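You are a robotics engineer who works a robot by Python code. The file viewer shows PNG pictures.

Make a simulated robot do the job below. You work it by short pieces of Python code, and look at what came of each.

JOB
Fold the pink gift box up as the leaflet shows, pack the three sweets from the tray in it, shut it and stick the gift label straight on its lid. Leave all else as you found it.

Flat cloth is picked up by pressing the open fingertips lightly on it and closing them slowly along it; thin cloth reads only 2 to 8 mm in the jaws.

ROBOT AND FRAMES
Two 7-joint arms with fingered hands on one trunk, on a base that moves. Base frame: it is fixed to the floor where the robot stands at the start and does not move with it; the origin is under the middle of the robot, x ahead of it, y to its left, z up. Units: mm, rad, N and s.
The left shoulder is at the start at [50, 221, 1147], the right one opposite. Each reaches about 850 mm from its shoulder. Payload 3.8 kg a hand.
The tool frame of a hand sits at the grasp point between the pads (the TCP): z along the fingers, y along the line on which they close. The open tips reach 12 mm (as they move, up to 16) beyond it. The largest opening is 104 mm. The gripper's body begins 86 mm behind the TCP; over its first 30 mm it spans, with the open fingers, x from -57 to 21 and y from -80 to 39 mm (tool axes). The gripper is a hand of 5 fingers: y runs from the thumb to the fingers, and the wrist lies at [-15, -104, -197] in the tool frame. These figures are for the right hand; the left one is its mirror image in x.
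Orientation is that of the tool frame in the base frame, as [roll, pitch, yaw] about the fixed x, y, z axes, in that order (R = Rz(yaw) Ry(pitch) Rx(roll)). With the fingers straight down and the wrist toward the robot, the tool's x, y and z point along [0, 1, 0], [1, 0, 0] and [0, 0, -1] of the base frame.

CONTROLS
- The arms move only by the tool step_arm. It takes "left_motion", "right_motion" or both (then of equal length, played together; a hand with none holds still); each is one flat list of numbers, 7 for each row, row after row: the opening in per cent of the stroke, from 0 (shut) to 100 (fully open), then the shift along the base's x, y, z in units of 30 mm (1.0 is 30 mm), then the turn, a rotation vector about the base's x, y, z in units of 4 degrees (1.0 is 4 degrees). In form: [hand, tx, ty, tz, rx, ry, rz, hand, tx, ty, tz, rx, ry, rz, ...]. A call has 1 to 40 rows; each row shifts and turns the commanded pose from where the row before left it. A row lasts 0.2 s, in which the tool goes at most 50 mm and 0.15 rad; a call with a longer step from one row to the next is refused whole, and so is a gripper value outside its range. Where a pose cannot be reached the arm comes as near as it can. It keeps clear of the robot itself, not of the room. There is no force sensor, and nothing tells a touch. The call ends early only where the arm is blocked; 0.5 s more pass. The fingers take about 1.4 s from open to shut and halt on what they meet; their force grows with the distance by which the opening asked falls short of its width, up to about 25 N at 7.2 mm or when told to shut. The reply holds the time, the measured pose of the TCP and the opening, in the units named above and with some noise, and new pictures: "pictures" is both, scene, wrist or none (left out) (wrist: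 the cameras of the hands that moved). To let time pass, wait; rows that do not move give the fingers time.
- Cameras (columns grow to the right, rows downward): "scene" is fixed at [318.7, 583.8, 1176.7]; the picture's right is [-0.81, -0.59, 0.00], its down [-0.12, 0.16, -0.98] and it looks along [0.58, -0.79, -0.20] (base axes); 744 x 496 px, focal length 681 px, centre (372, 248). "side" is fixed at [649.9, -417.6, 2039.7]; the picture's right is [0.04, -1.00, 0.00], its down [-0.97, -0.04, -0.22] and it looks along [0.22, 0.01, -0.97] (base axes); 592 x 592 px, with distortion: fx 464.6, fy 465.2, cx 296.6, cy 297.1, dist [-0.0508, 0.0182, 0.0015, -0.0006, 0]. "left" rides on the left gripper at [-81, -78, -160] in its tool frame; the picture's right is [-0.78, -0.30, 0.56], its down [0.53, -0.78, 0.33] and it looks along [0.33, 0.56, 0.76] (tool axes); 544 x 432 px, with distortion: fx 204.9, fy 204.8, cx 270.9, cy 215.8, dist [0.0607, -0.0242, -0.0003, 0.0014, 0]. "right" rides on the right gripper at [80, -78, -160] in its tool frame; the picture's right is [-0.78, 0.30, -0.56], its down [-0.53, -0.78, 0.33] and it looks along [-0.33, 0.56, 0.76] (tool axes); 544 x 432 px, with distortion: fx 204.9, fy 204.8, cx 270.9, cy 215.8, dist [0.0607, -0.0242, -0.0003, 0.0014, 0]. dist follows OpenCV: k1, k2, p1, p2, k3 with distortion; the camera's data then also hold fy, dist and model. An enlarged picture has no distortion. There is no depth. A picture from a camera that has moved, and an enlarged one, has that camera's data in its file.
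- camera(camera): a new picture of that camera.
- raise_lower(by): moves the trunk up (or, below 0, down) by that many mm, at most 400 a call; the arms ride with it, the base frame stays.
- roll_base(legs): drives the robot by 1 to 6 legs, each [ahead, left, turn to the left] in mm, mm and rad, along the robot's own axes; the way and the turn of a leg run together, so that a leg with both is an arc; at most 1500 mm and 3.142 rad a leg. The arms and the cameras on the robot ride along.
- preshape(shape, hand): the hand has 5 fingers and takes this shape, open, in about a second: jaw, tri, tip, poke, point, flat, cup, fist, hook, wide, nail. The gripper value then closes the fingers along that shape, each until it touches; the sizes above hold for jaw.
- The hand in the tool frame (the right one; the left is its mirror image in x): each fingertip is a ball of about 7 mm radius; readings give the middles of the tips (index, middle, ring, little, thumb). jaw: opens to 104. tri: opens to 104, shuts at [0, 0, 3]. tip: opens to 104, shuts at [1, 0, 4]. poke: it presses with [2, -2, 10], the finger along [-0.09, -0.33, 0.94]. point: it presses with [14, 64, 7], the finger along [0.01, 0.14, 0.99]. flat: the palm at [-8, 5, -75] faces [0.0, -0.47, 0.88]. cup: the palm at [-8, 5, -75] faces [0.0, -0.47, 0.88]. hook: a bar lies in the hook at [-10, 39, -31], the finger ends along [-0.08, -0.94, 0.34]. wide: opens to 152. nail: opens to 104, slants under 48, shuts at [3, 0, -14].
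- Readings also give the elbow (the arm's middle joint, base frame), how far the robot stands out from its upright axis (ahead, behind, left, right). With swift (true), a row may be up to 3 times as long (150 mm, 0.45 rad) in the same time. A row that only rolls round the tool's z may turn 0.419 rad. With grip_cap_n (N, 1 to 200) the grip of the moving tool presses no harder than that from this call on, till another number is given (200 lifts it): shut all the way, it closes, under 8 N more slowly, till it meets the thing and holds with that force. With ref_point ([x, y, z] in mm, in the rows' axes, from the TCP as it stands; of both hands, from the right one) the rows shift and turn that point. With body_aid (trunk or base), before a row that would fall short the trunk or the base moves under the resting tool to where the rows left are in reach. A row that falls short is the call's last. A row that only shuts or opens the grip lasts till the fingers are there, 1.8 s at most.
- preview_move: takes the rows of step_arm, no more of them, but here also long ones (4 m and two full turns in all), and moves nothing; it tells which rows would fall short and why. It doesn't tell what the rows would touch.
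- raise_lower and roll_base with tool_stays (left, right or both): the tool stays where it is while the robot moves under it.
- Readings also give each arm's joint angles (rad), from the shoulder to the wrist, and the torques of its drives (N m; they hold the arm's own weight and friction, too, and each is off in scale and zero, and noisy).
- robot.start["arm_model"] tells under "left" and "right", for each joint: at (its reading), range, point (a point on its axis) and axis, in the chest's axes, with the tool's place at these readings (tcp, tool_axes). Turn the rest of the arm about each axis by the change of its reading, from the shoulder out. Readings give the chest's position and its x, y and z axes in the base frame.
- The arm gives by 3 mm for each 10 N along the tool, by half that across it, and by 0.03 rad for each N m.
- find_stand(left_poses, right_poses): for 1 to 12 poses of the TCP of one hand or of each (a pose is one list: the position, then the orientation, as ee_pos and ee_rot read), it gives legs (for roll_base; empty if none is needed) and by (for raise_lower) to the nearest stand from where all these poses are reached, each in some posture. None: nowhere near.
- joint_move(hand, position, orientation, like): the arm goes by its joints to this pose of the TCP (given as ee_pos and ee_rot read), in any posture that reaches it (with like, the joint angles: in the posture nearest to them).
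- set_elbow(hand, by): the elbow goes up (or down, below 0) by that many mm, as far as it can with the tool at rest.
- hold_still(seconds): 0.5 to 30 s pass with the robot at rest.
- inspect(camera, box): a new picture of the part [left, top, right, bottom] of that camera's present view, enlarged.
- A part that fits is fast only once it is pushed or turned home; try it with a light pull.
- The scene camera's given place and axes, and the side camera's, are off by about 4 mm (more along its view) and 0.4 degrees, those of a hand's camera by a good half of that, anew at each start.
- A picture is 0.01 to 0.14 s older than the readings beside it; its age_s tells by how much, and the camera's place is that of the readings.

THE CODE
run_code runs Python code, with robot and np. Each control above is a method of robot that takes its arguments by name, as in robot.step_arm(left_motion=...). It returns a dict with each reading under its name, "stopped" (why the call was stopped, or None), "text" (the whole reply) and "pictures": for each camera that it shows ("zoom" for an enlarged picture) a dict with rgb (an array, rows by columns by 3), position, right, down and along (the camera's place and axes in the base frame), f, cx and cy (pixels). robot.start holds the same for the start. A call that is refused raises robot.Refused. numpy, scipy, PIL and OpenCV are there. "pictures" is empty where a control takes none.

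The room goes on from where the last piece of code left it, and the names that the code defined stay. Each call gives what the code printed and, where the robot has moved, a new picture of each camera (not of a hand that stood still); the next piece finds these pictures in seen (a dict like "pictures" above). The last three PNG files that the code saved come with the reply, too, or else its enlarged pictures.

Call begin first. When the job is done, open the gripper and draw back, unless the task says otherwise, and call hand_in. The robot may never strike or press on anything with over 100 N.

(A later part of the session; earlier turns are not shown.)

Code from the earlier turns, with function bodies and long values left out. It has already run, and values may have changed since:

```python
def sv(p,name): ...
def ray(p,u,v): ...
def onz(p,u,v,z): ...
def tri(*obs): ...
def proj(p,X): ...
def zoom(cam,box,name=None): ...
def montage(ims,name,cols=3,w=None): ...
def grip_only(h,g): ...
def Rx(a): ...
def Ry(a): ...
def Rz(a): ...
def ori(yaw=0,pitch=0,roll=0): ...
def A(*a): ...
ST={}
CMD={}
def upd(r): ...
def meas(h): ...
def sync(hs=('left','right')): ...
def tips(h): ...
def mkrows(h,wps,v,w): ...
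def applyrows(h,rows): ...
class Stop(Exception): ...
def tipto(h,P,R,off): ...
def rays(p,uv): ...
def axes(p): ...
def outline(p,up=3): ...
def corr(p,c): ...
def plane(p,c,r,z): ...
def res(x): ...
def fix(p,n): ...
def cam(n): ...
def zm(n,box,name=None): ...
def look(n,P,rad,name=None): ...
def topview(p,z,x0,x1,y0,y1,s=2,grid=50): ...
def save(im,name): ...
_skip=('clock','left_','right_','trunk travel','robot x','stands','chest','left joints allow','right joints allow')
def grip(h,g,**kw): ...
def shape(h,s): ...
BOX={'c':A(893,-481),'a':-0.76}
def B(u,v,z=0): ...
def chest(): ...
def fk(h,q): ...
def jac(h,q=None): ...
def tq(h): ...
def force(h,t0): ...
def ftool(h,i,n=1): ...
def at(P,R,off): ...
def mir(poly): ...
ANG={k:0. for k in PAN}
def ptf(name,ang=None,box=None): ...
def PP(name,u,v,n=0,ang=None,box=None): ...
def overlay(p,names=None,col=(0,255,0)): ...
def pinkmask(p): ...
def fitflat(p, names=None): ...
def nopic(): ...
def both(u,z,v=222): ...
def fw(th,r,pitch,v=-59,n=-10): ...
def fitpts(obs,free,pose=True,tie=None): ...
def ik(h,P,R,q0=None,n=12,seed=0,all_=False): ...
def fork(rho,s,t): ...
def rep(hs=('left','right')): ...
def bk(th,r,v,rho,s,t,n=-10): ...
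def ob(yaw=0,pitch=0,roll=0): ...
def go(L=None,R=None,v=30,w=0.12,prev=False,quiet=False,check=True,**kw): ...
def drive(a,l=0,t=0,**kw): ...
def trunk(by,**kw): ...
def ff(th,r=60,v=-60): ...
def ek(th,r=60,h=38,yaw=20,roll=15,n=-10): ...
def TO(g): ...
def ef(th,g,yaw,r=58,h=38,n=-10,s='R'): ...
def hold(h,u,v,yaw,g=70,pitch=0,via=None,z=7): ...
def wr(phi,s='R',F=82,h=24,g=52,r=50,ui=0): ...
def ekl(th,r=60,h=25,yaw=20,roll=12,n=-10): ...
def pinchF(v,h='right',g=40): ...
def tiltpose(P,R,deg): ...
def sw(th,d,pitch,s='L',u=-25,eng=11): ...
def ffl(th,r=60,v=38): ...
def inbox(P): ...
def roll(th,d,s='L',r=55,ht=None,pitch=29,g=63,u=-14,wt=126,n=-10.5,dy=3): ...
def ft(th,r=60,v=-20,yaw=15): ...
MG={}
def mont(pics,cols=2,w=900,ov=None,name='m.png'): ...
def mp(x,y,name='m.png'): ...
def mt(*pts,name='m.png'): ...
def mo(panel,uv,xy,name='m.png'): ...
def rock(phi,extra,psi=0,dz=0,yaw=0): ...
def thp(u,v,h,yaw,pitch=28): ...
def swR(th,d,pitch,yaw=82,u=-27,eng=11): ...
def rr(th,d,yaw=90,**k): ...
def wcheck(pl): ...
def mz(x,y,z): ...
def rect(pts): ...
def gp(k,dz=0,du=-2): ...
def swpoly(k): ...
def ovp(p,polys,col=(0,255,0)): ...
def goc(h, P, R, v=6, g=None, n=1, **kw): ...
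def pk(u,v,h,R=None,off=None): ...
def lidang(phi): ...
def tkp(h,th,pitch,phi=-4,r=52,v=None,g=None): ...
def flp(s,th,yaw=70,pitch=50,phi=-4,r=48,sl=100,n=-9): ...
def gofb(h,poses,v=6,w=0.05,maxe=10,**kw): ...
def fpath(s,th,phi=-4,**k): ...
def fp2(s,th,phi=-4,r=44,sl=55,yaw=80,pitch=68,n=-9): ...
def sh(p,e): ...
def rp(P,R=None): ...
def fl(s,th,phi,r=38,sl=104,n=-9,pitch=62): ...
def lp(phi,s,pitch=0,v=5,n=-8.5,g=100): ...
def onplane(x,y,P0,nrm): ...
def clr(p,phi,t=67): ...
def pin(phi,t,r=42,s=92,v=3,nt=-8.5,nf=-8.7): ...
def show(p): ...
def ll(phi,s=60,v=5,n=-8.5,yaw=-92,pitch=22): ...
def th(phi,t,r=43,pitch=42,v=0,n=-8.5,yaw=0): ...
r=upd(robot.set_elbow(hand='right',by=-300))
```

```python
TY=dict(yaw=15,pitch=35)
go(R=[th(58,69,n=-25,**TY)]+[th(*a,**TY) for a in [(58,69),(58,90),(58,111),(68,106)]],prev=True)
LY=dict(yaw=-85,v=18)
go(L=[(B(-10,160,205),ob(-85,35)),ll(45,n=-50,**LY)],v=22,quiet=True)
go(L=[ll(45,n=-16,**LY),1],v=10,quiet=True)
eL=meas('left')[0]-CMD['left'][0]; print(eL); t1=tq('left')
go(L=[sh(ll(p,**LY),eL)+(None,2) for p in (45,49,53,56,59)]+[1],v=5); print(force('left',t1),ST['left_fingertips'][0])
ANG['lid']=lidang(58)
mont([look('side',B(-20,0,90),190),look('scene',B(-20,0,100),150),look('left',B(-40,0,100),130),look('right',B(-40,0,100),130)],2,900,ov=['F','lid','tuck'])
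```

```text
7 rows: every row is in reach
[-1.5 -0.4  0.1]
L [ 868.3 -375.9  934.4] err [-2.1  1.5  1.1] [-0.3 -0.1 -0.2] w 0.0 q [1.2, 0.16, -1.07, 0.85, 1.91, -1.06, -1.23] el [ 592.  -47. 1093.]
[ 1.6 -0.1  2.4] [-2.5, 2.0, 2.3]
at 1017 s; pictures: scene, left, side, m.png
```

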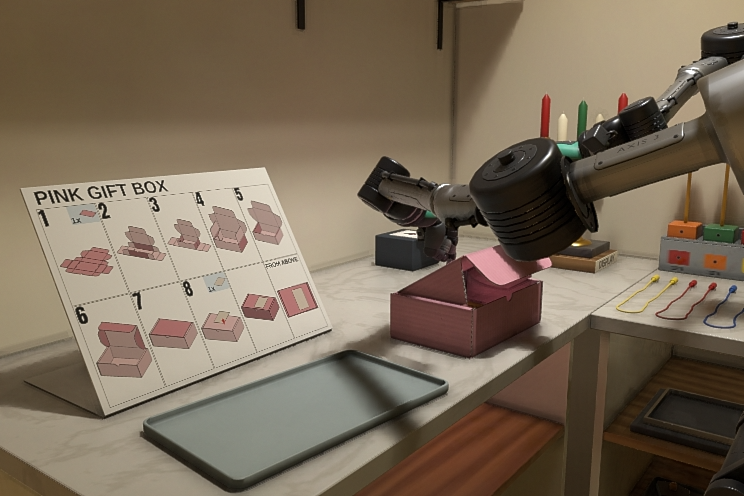

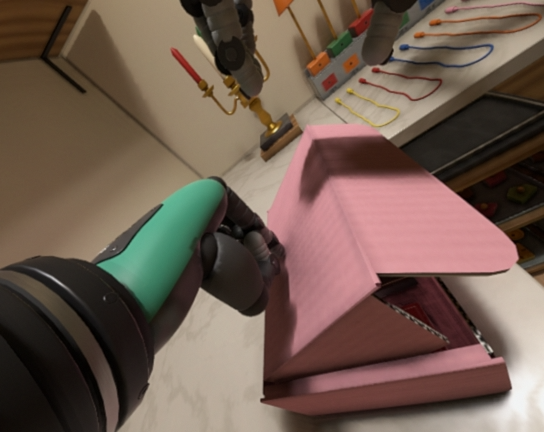

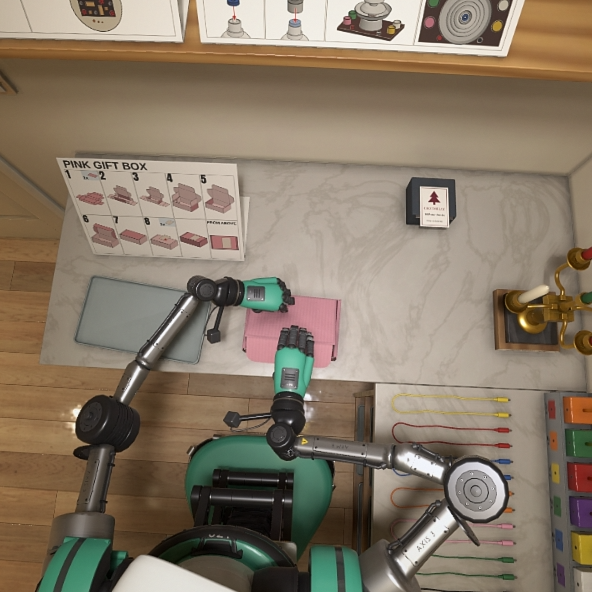

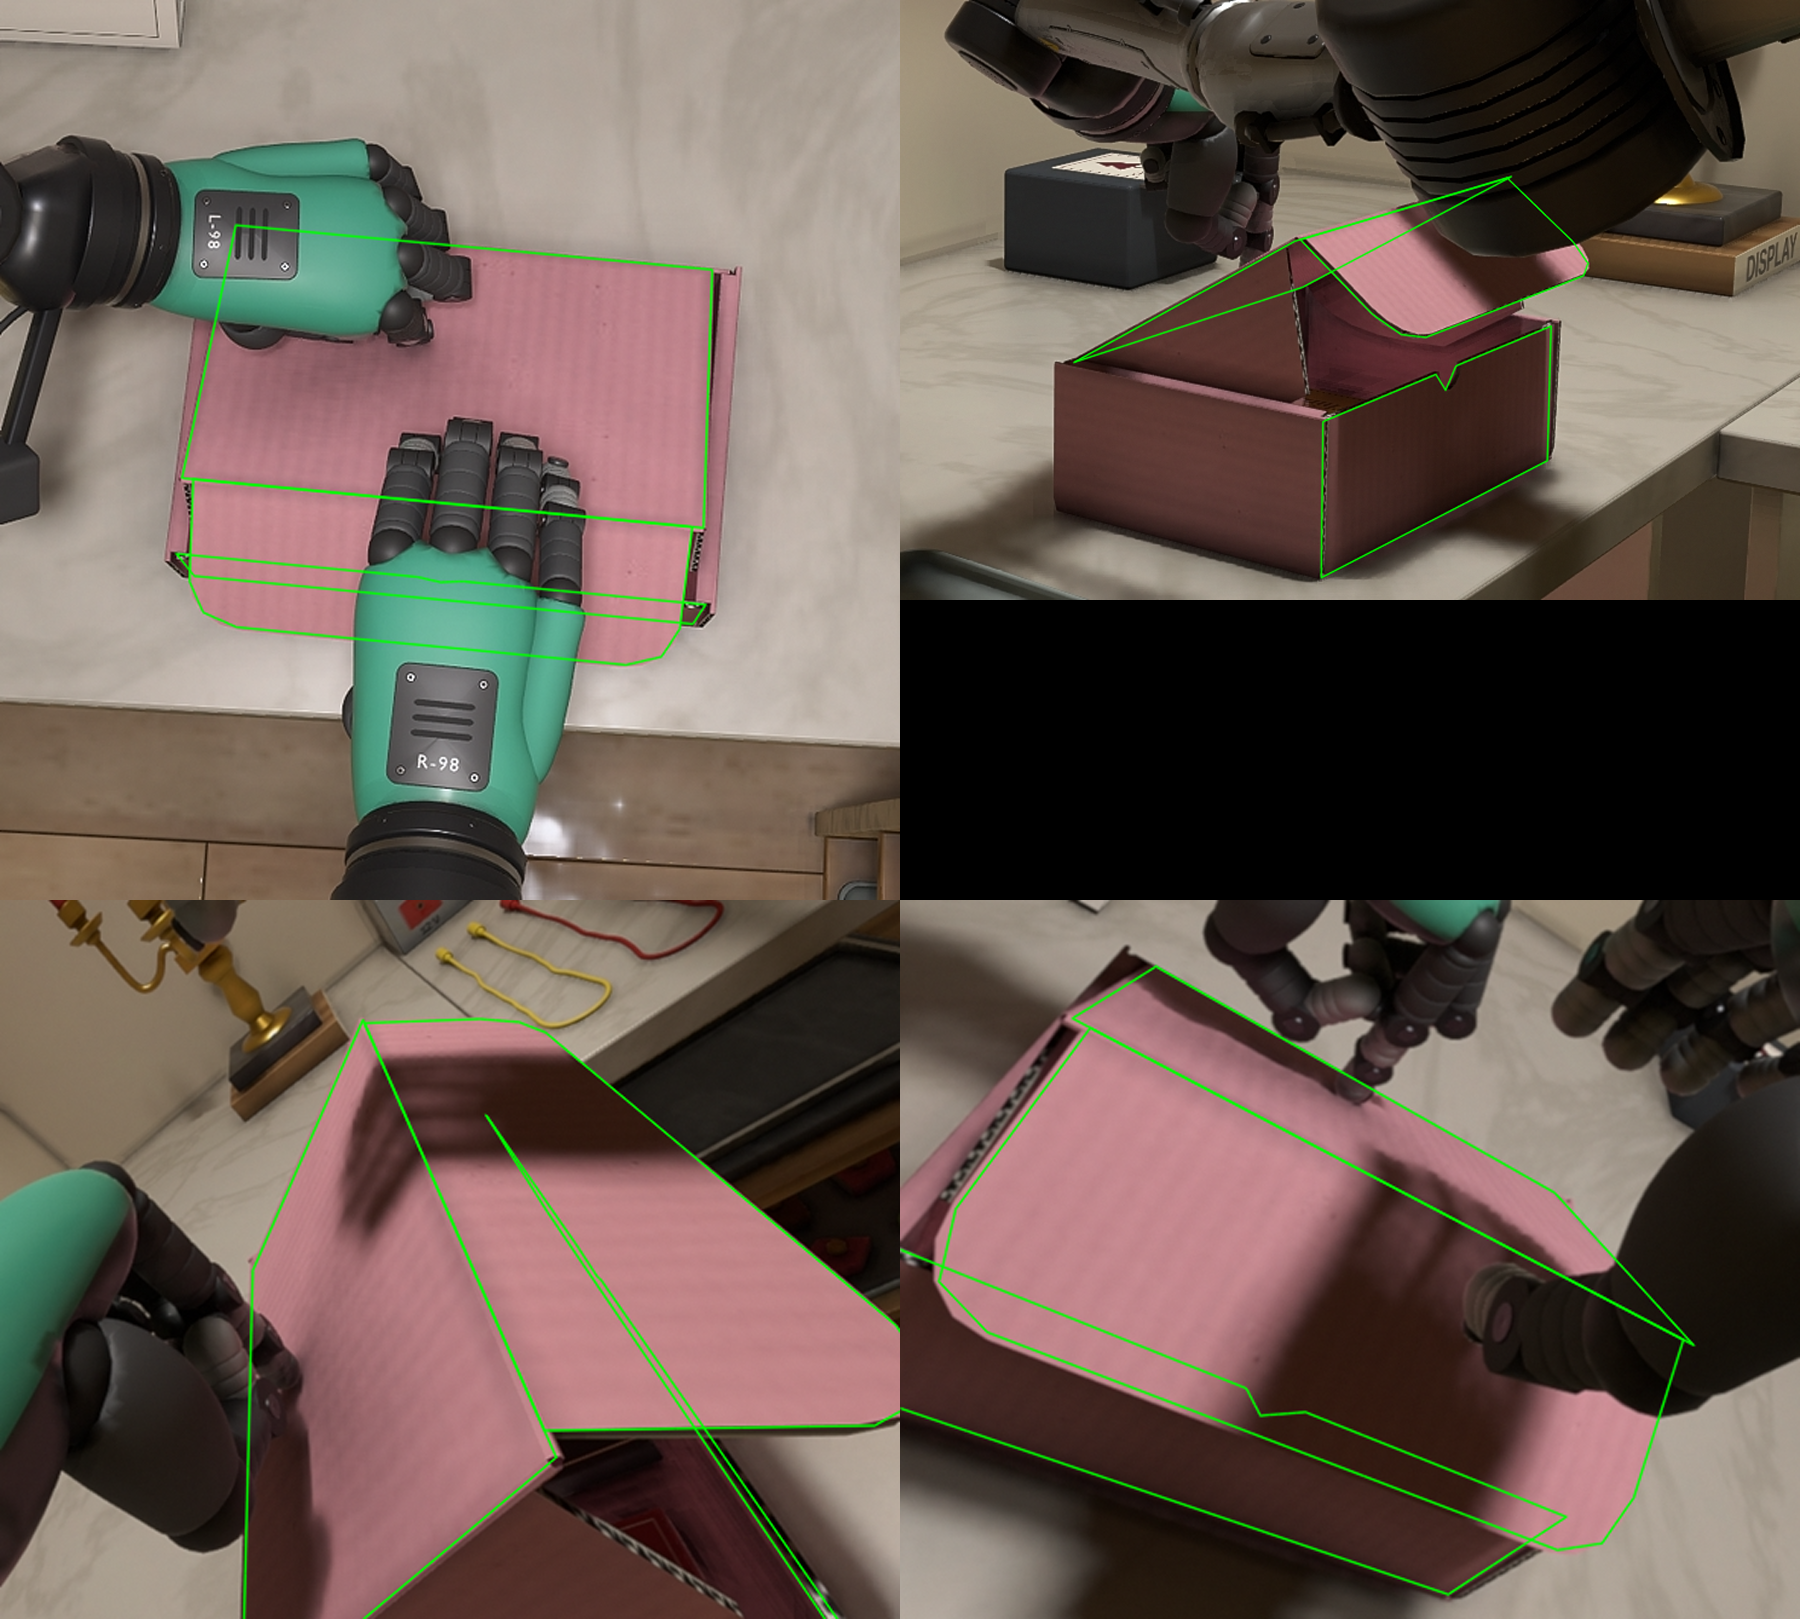

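```python
go(R=[th(58,69,n=-45,**TY),th(58,69,n=-18,**TY),1],v=14,quiet=True)
eR=meas('right')[0]-CMD['right'][0]; print(eR)
go(R=[sh(th(58,t,**TY),eR)+(None,2) for t in (69,75,81,88,95)]+[1],v=5); print(ST['right_fingertips'],ST['left_fingertips'][0])
print('thumb',inbox(tips('right')[4]),'want',inbox(PP('tuck',292.5+43,0,-8.5,{'lid':lidang(58),'tuck':95})))
ANG['tuck']=95
mont([look('side',B(-20,0,90),190),look('scene',B(-20,0,100),150),look('left',B(-60,50,100),110),look('right',B(-60,20,100),130)],2,900,ov=['F','lid','tuck'])
```

```text
[-1.3 -0.5 -0.9]
R [ 790.  -387.8  959. ] err [-2.  -0.1 -0.3] [-0.3  0.   0.2] w 57.6 q [-1.14, 2.39, 0.68, 2.25, -0.15, -1.12, 2.15] el [ 540. -692. 1269.]
[[6.6, 35.1, 3.9], [-10.8, 35.8, 4.5], [-26.6, 37.0, 0.6], [-42.9, 37.4, -11.8], [-0.1, -36.7, 3.1]] [-1.7, 2.3, 2.7]
thumb [-78.7   0.3 116.9] want [-77.6   0.  116.9]
at 1021 s; pictures: scene, right, side, m.png
```

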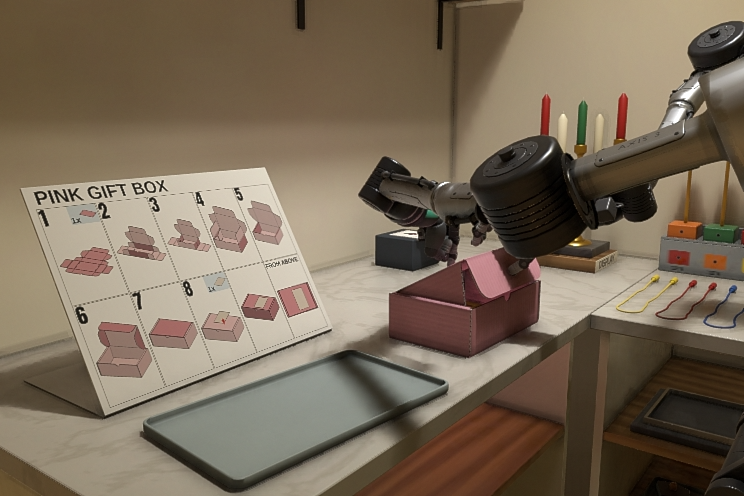

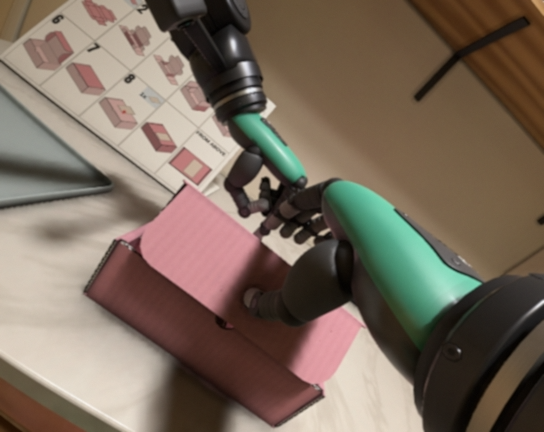

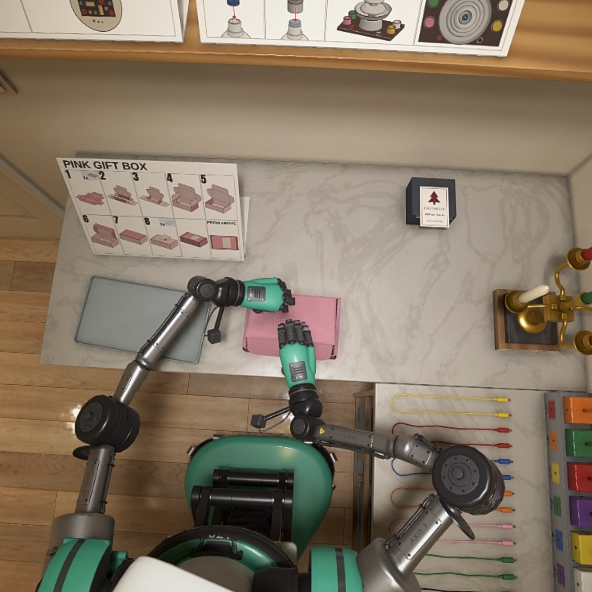

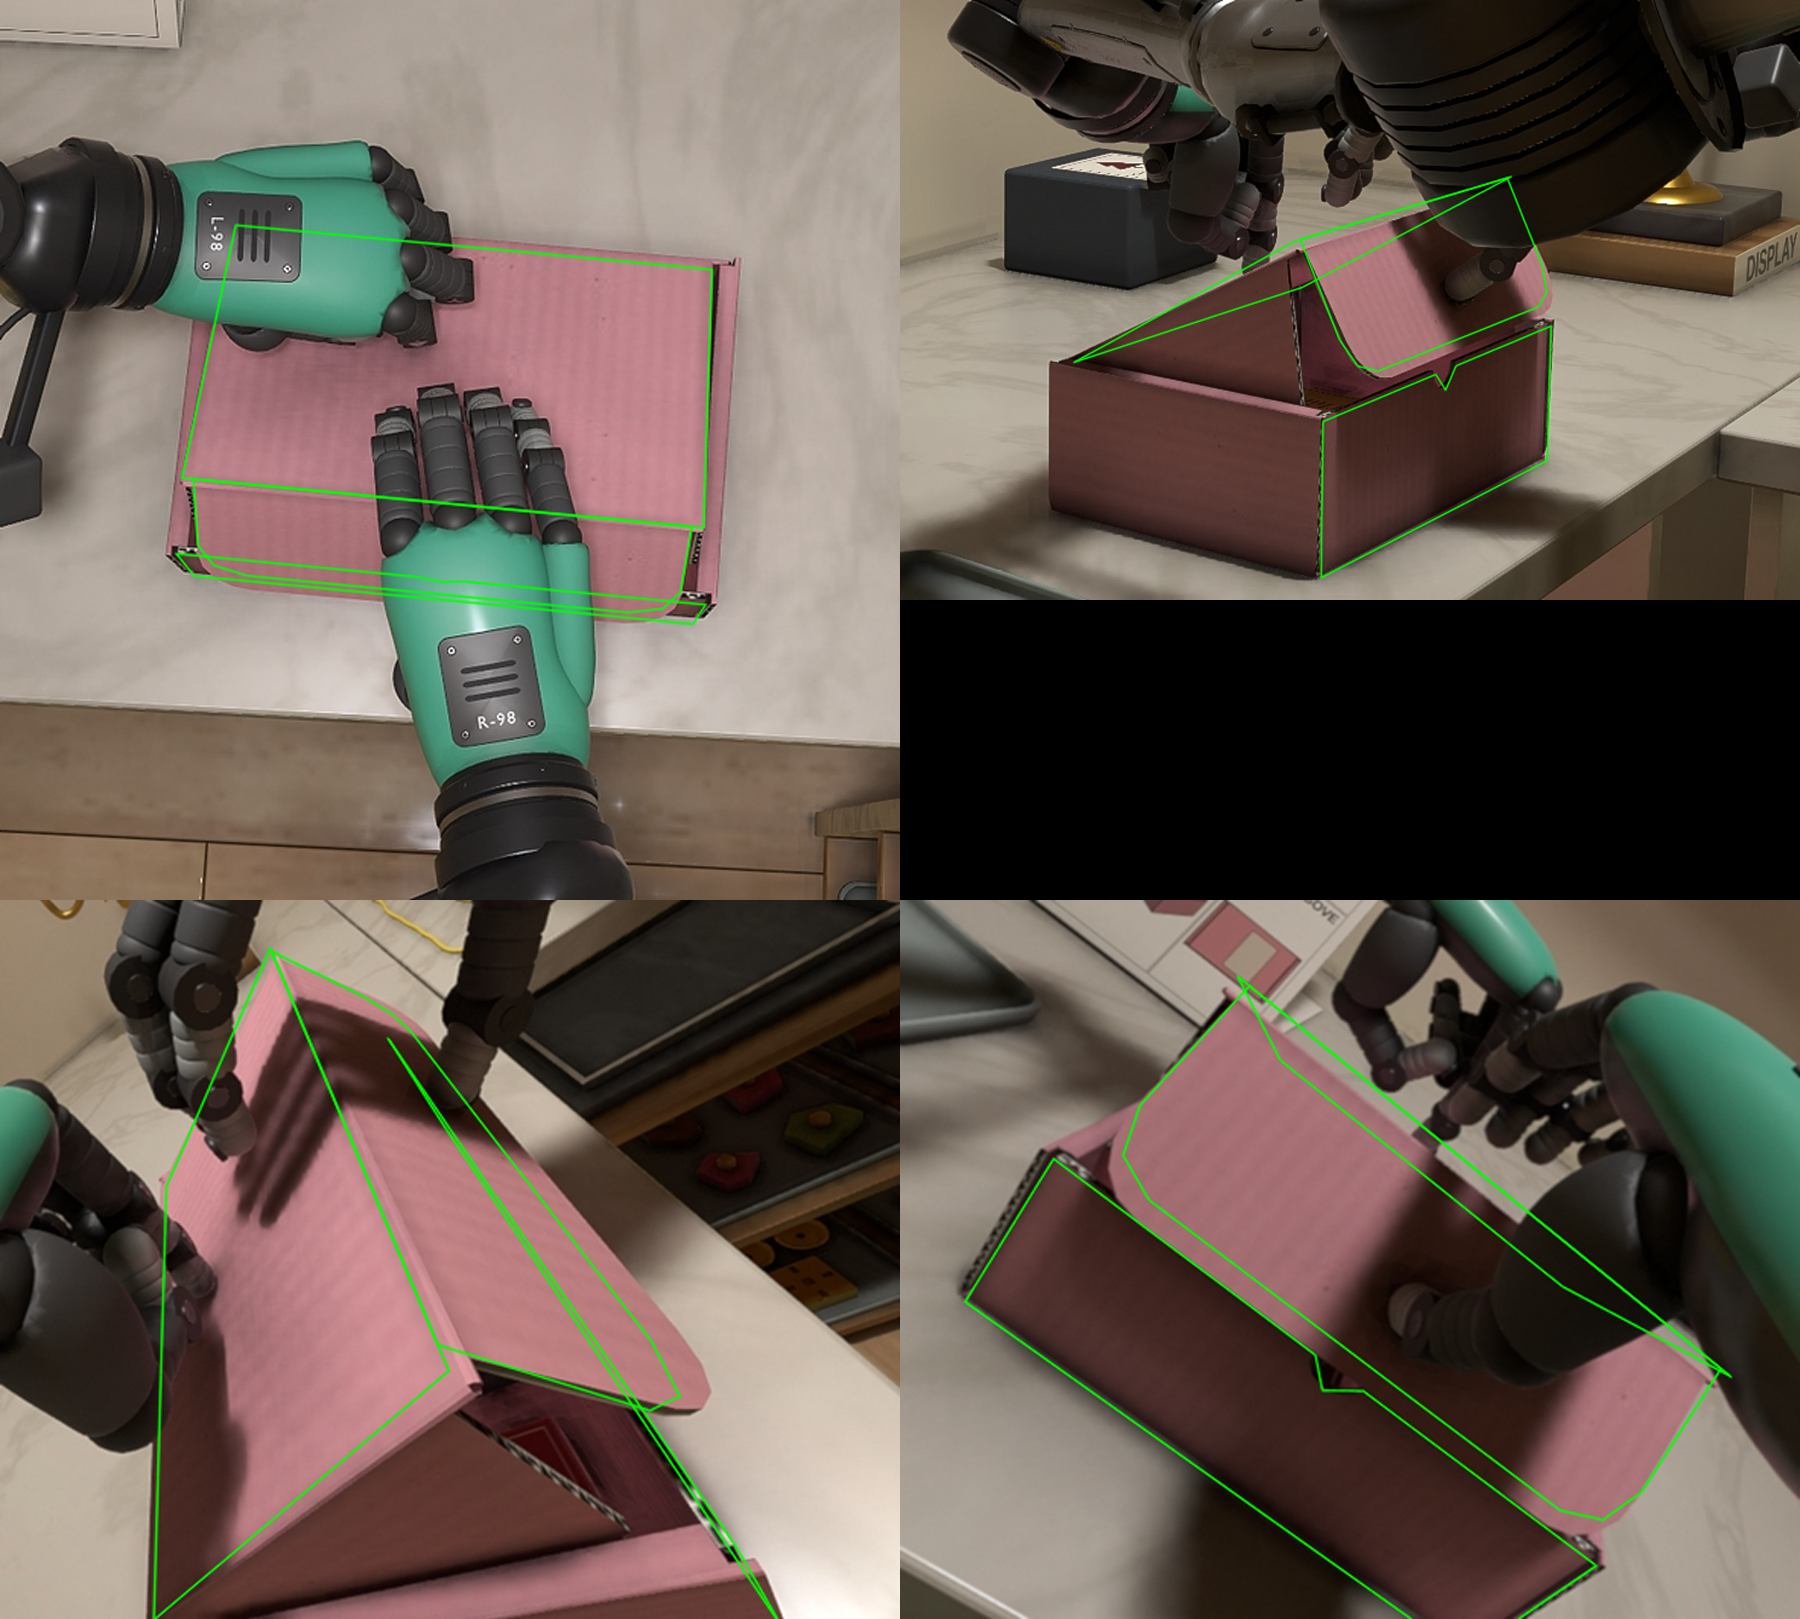

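```python
obs=[mo('lid',(292.5,104.5),(183,484)),mo('lid',(292.5,-104.5),(703,530)),mo('F',(-147,-113),(708,596)),mo('F',(-147,113),(176,549)),mo('base',(-74.5,-116),(704,616)),mo('oR',(75.5,-188),(740,259)),mo('lid',(147.5,-104.5),(715,262)),
mo('lid',(292.5,104.5),(474,1386)),mo('tuck',(354,94),(709,1394)),mo('tuck',(340,100),(697,1410)),mo('F',(-147,113),(730,1556)),
mo('lid',(292.5,104.5),(1298,251)),mo('F',(-147,113),(1320,416)),mo('F',(-147,-113),(1547,321)),mo('tuck',(359.5,80),(1379,378)),mo('base',(-74.5,116),(1317,576)),
mo('lid',(292.5,104.5),(1228,991))]
obs[8]=mo('tuck',(359.5,80),(703,1360)); obs[9]=mo('tuck',(340,100),(660,1409))
fitpts(obs,['lid','tuck','F','K'])
print(inbox(PP('lid',147.5,0)),inbox(PP('F',-147,50)),inbox(PP('tuck',359.5,0)))
Rm,t_=ptf('tuck'); print('thumb',Rm.T@(tips('right')[4]-t_)-A(292.5,0,0))
Rm,t_=ptf('lid'); print('left',Rm.T@(tips('left')[0]-t_)-A(147.5,0,0))
mont([MG['m.png'][k][4] for k in range(4)],2,900,ov=['F','lid','tuck'])
```

```text
box [ 843.5 -398.5] -3.0 {'lid': 58.7, 'tuck': 89.6, 'F': 91.2, 'K': 91.7} res [0.4 0.3 1.1 0.4 1.9 0.9 1.7 0.6 6.8 2.9 1.2 1.2 2.2 2.3 3.3 1.9 0.4]
[72.3  0.  74.5] [-73.  50.  74.] [-87.3   0.   87.9]
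thumb [38.8  0.3 -9.3]
left [ 62.7  19.7 -10.6]
at 1021 s; pictures: m.png
```

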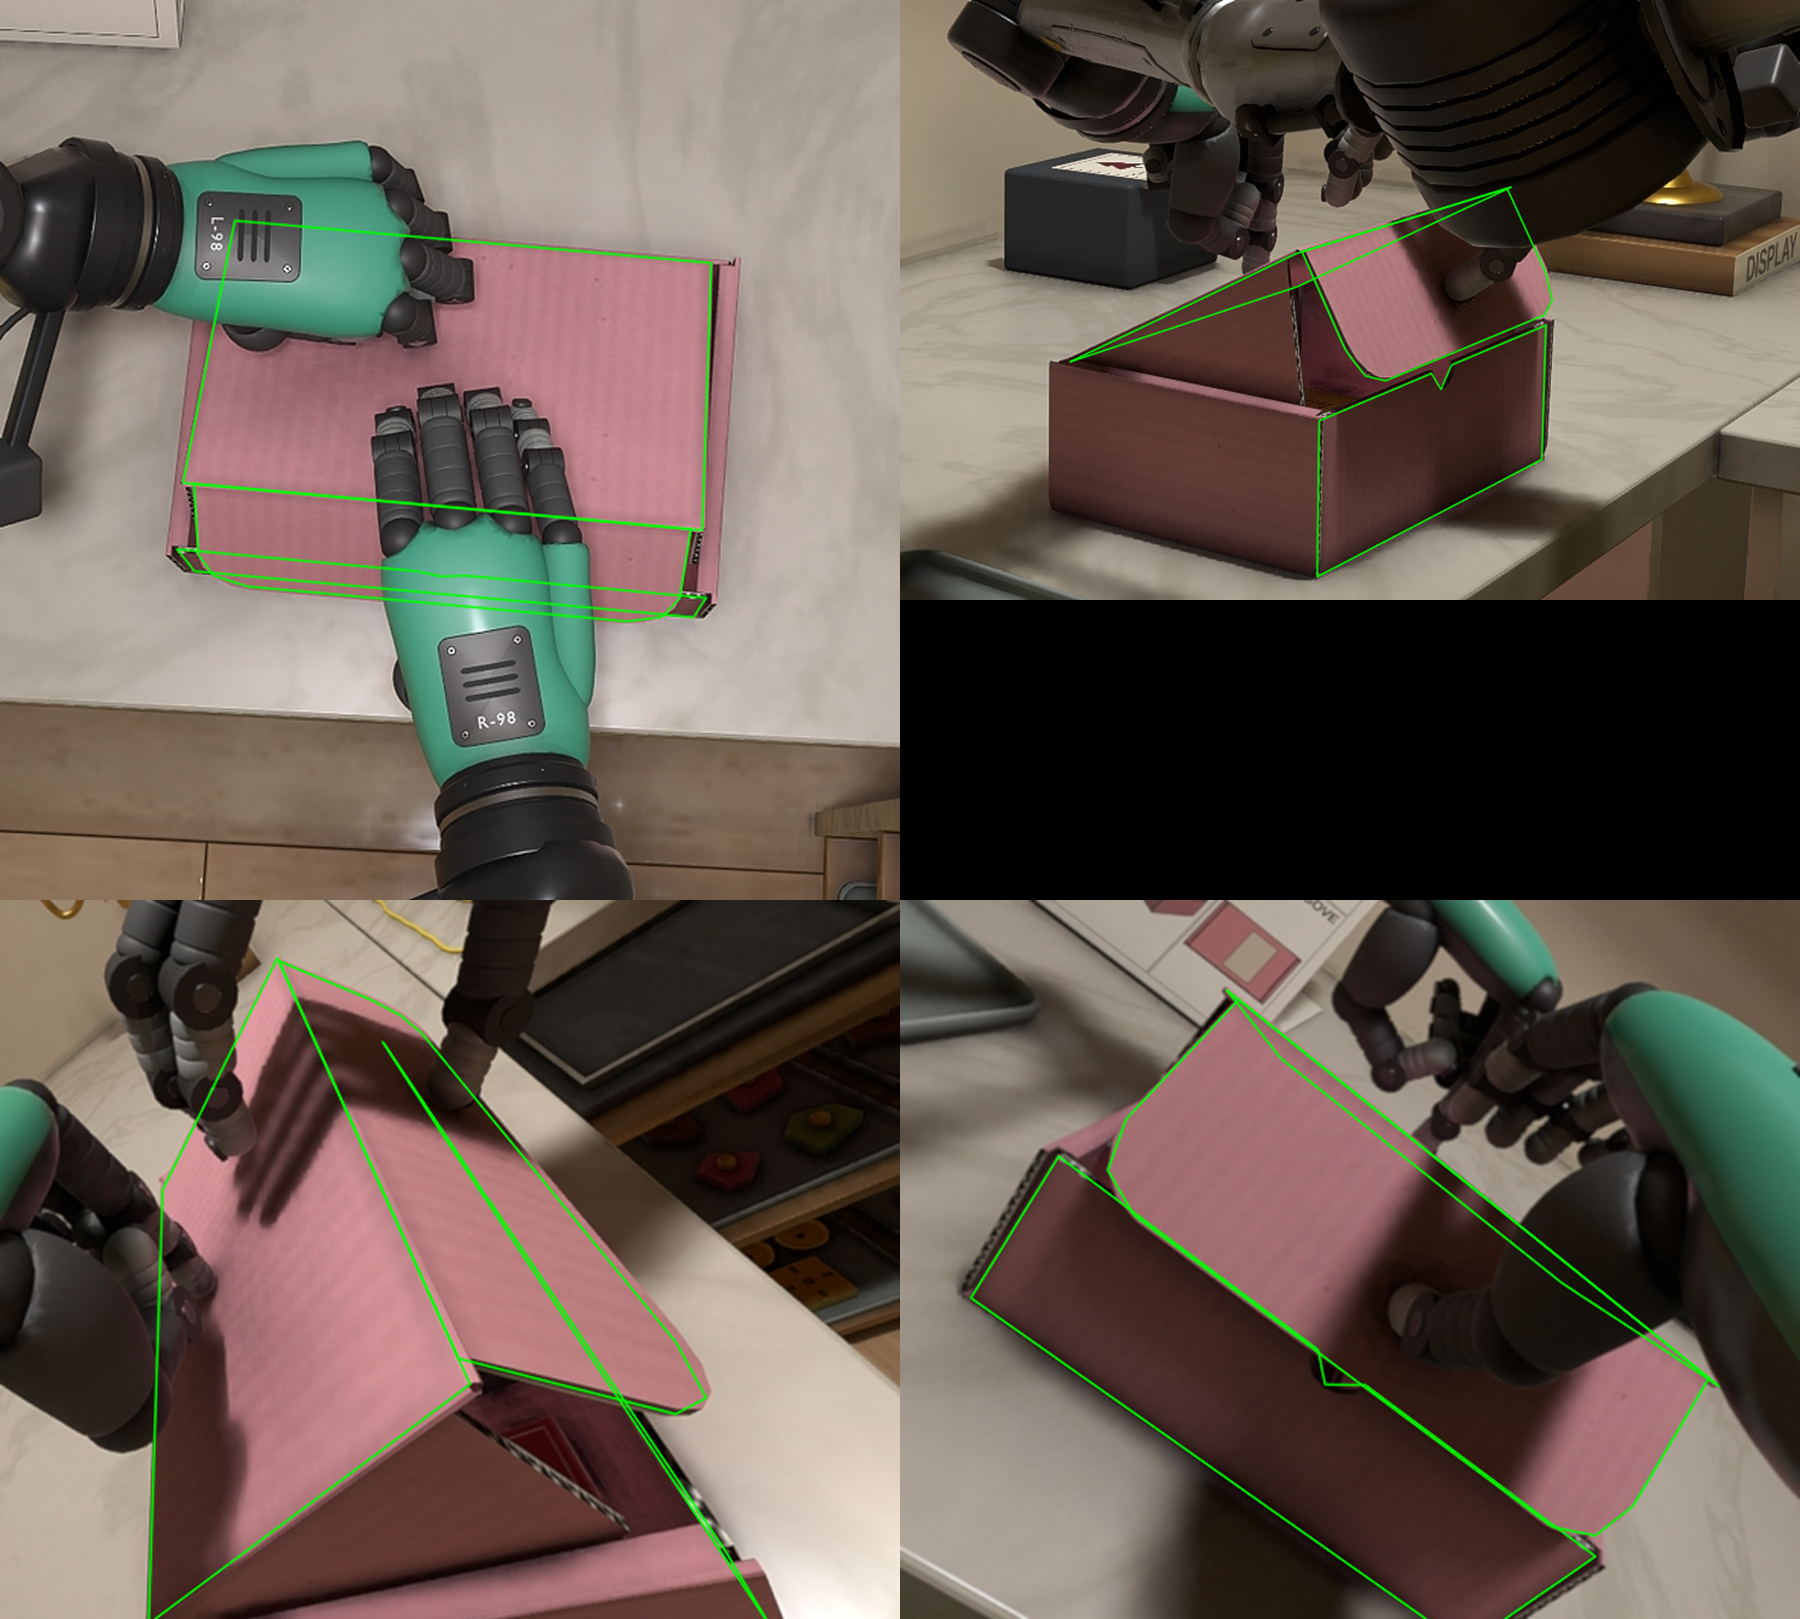

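```python
p=th(60.4,89.6,r=38.8,n=-9.3,**TY); eR=p[0]-CMD['right'][0]; print(eR)
go(R=[sh(th(ph,t,r=r_,n=-9,**TY),eR)+(None,2) for ph,t,r_ in ((60,95,38),(59.5,101,37.5),(59,106,37),(59,111,37))]+[1],v=4); print(ST['right_fingertips'][4],ST['left_fingertips'][0])
ANG['tuck']=111; ANG['lid']=lidang(59)
mont([look('side',B(-20,0,90),190),look('scene',B(-20,0,100),150),look('left',B(-60,50,100),110),look('right',B(-60,20,100),130)],2,900,ov=['F','lid','tuck'])
```

```text
[-2.3 -0.3 -0.6]
R [ 803.5 -389.3  955.5] err [-2.4 -0.9 -0.9] [-0.2  0.2 -0.1] w 57.4 q [-1.15, 2.4, 0.69, 2.2, -0.15, -1.09, 2.16] el [ 542. -693. 1266.]
[-0.1, -36.7, 3.1] [-3.6, -2.5, 1.8]
at 1023 s; pictures: scene, right, side, m.png
```

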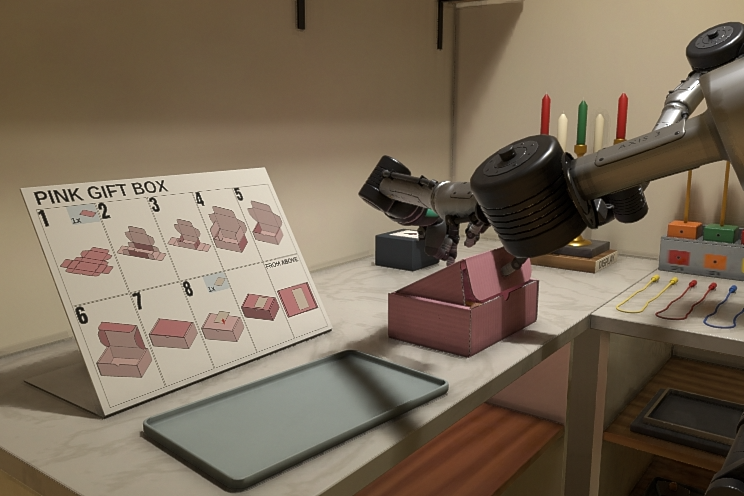

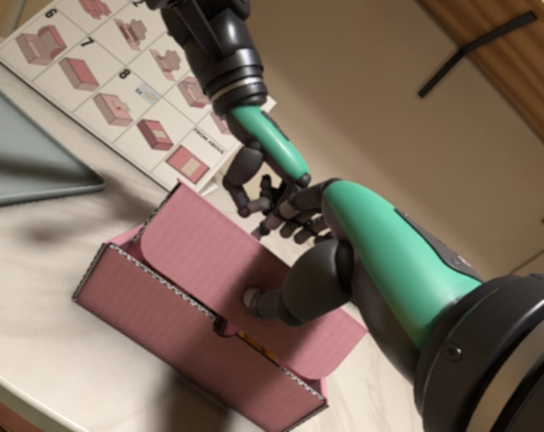

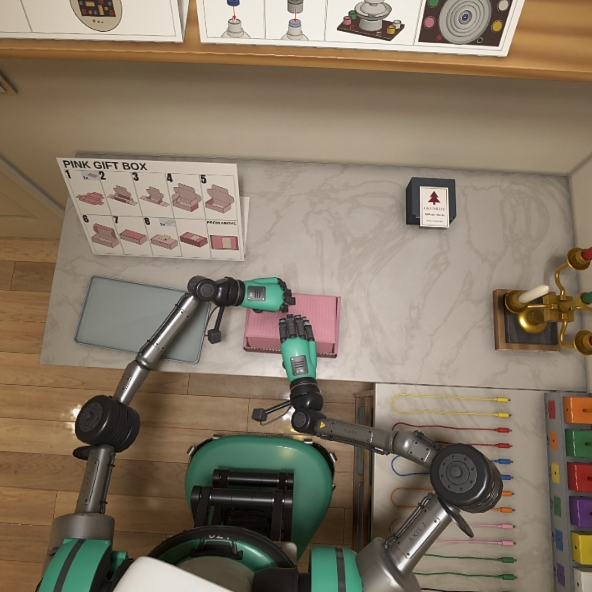

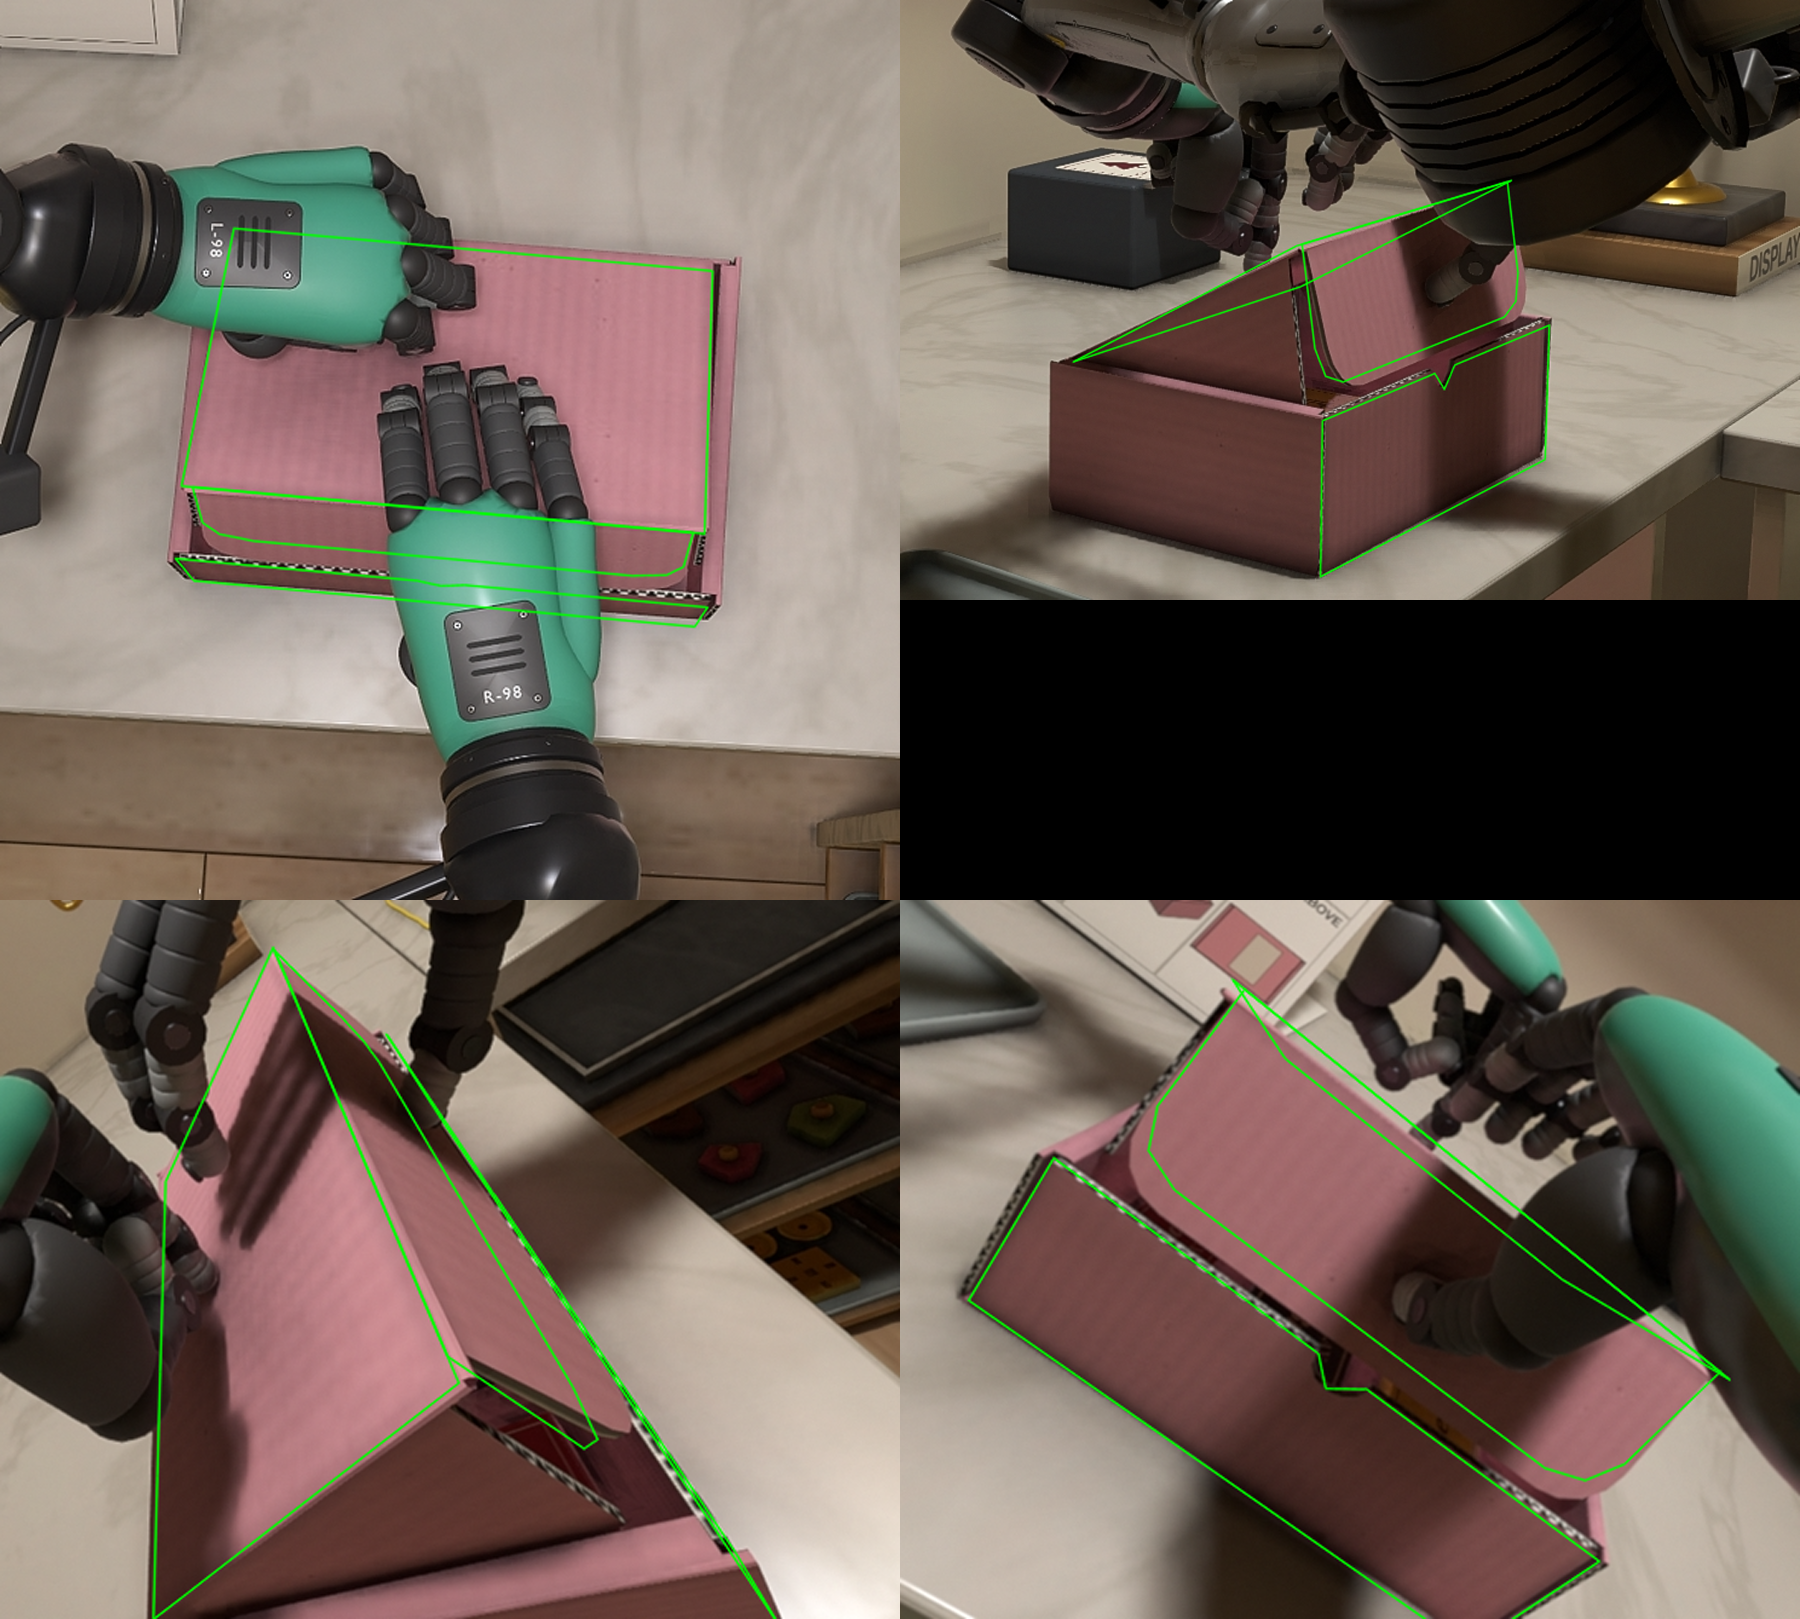

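```python
obs=[mo('lid',(292.5,104.5),(184,489)),mo('lid',(292.5,-104.5),(706,532)),mo('F',(-147,-113),(710,598)),mo('F',(-147,113),(175,556)),mo('base',(-74.5,-116),(706,618)),mo('oR',(75.5,-188),(741,259)),mo('lid',(147.5,-104.5),(716,262)),
mo('lid',(292.5,104.5),(468,1384)),mo('tuck',(354,94),(627,1432)),mo('F',(-147,113),(728,1549)),mo('F',(-147,-113),(380,1037)),
mo('lid',(292.5,104.5),(1298,252)),mo('F',(-147,113),(1321,416)),mo('F',(-147,-113),(1544,320)),mo('tuck',(359.5,80),(1351,385)),mo('base',(-74.5,116),(1319,576)),
mo('lid',(292.5,104.5),(1227,992)),mo('tuck',(359.5,80),(1163,1206)),mo('tuck',(359.5,-80),(1562,1497))]
fitpts(obs,['lid','tuck','F','K'])
print(inbox(PP('lid',147.5,0)),inbox(PP('F',-147,50,1.5)),inbox(PP('tuck',359.5,0,-1.5)))
Rm,t_=ptf('tuck'); print('thumb',Rm.T@(tips('right')[4]-t_)-A(292.5,0,0))
Rm,t_=ptf('lid'); print('left',Rm.T@(tips('left')[0]-t_)-A(147.5,0,0))
nopic()
```

```text
box [ 845.9 -399.4] -2.6 {'lid': 58.3, 'tuck': 103.7, 'F': 91.1, 'K': 91.9} res [0.6 0.7 1.  1.9 1.  0.3 1.4 0.6 1.3 1.4 0.1 0.4 1.7 2.  3.3 1.4 1.5 0.3 6.1]
[72.   0.  74.5] [-71.6  50.   74. ] [-73.9   0.   82.5]
thumb [36.2  1.  -6.6]
left [66.9 23.8 -8. ]
at 1023 s; pictures: a.png
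```

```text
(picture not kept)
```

```python
du=Rz(BOX['a'])@A(1,0,0); dv=Rz(BOX['a'])@A(0,1,0)
go(R=[(CMD['right'][0]+7*du+A(0,0,-0.3)+1.5*dv,None,None,4),1],L=[(CMD['left'][0]+A(0,0,-0.7),None,None,2)],v=4); print(ST['right_fingertips'][4],ST['left_fingertips'][0])
ANG['tuck']=110
mont([look('side',B(-20,0,90),190),look('scene',B(-20,0,100),150),look('left',B(-60,50,100),110),look('right',B(-60,20,100),130)],2,900)
```

```text
L [ 868.8 -376.5  936.8] err [-1.6  0.9  4.2] [ 0.   0.1 -0.2] w 0.0 q [1.21, 0.16, -1.09, 0.84, 1.93, -1.05, -1.24] el [ 592.  -48. 1097.]
R [ 809.8 -388.7  955.8] err [-3.2 -1.5 -0.3] [-0.3  0.2 -0.1] w 59.9 q [-1.16, 2.41, 0.7, 2.18, -0.14, -1.07, 2.16] el [ 543. -691. 1264.]
[-1.1, -36.8, 4.2] [-3.7, -7.1, -0.3]
at 1025 s; pictures: scene, right, side, m.png
```

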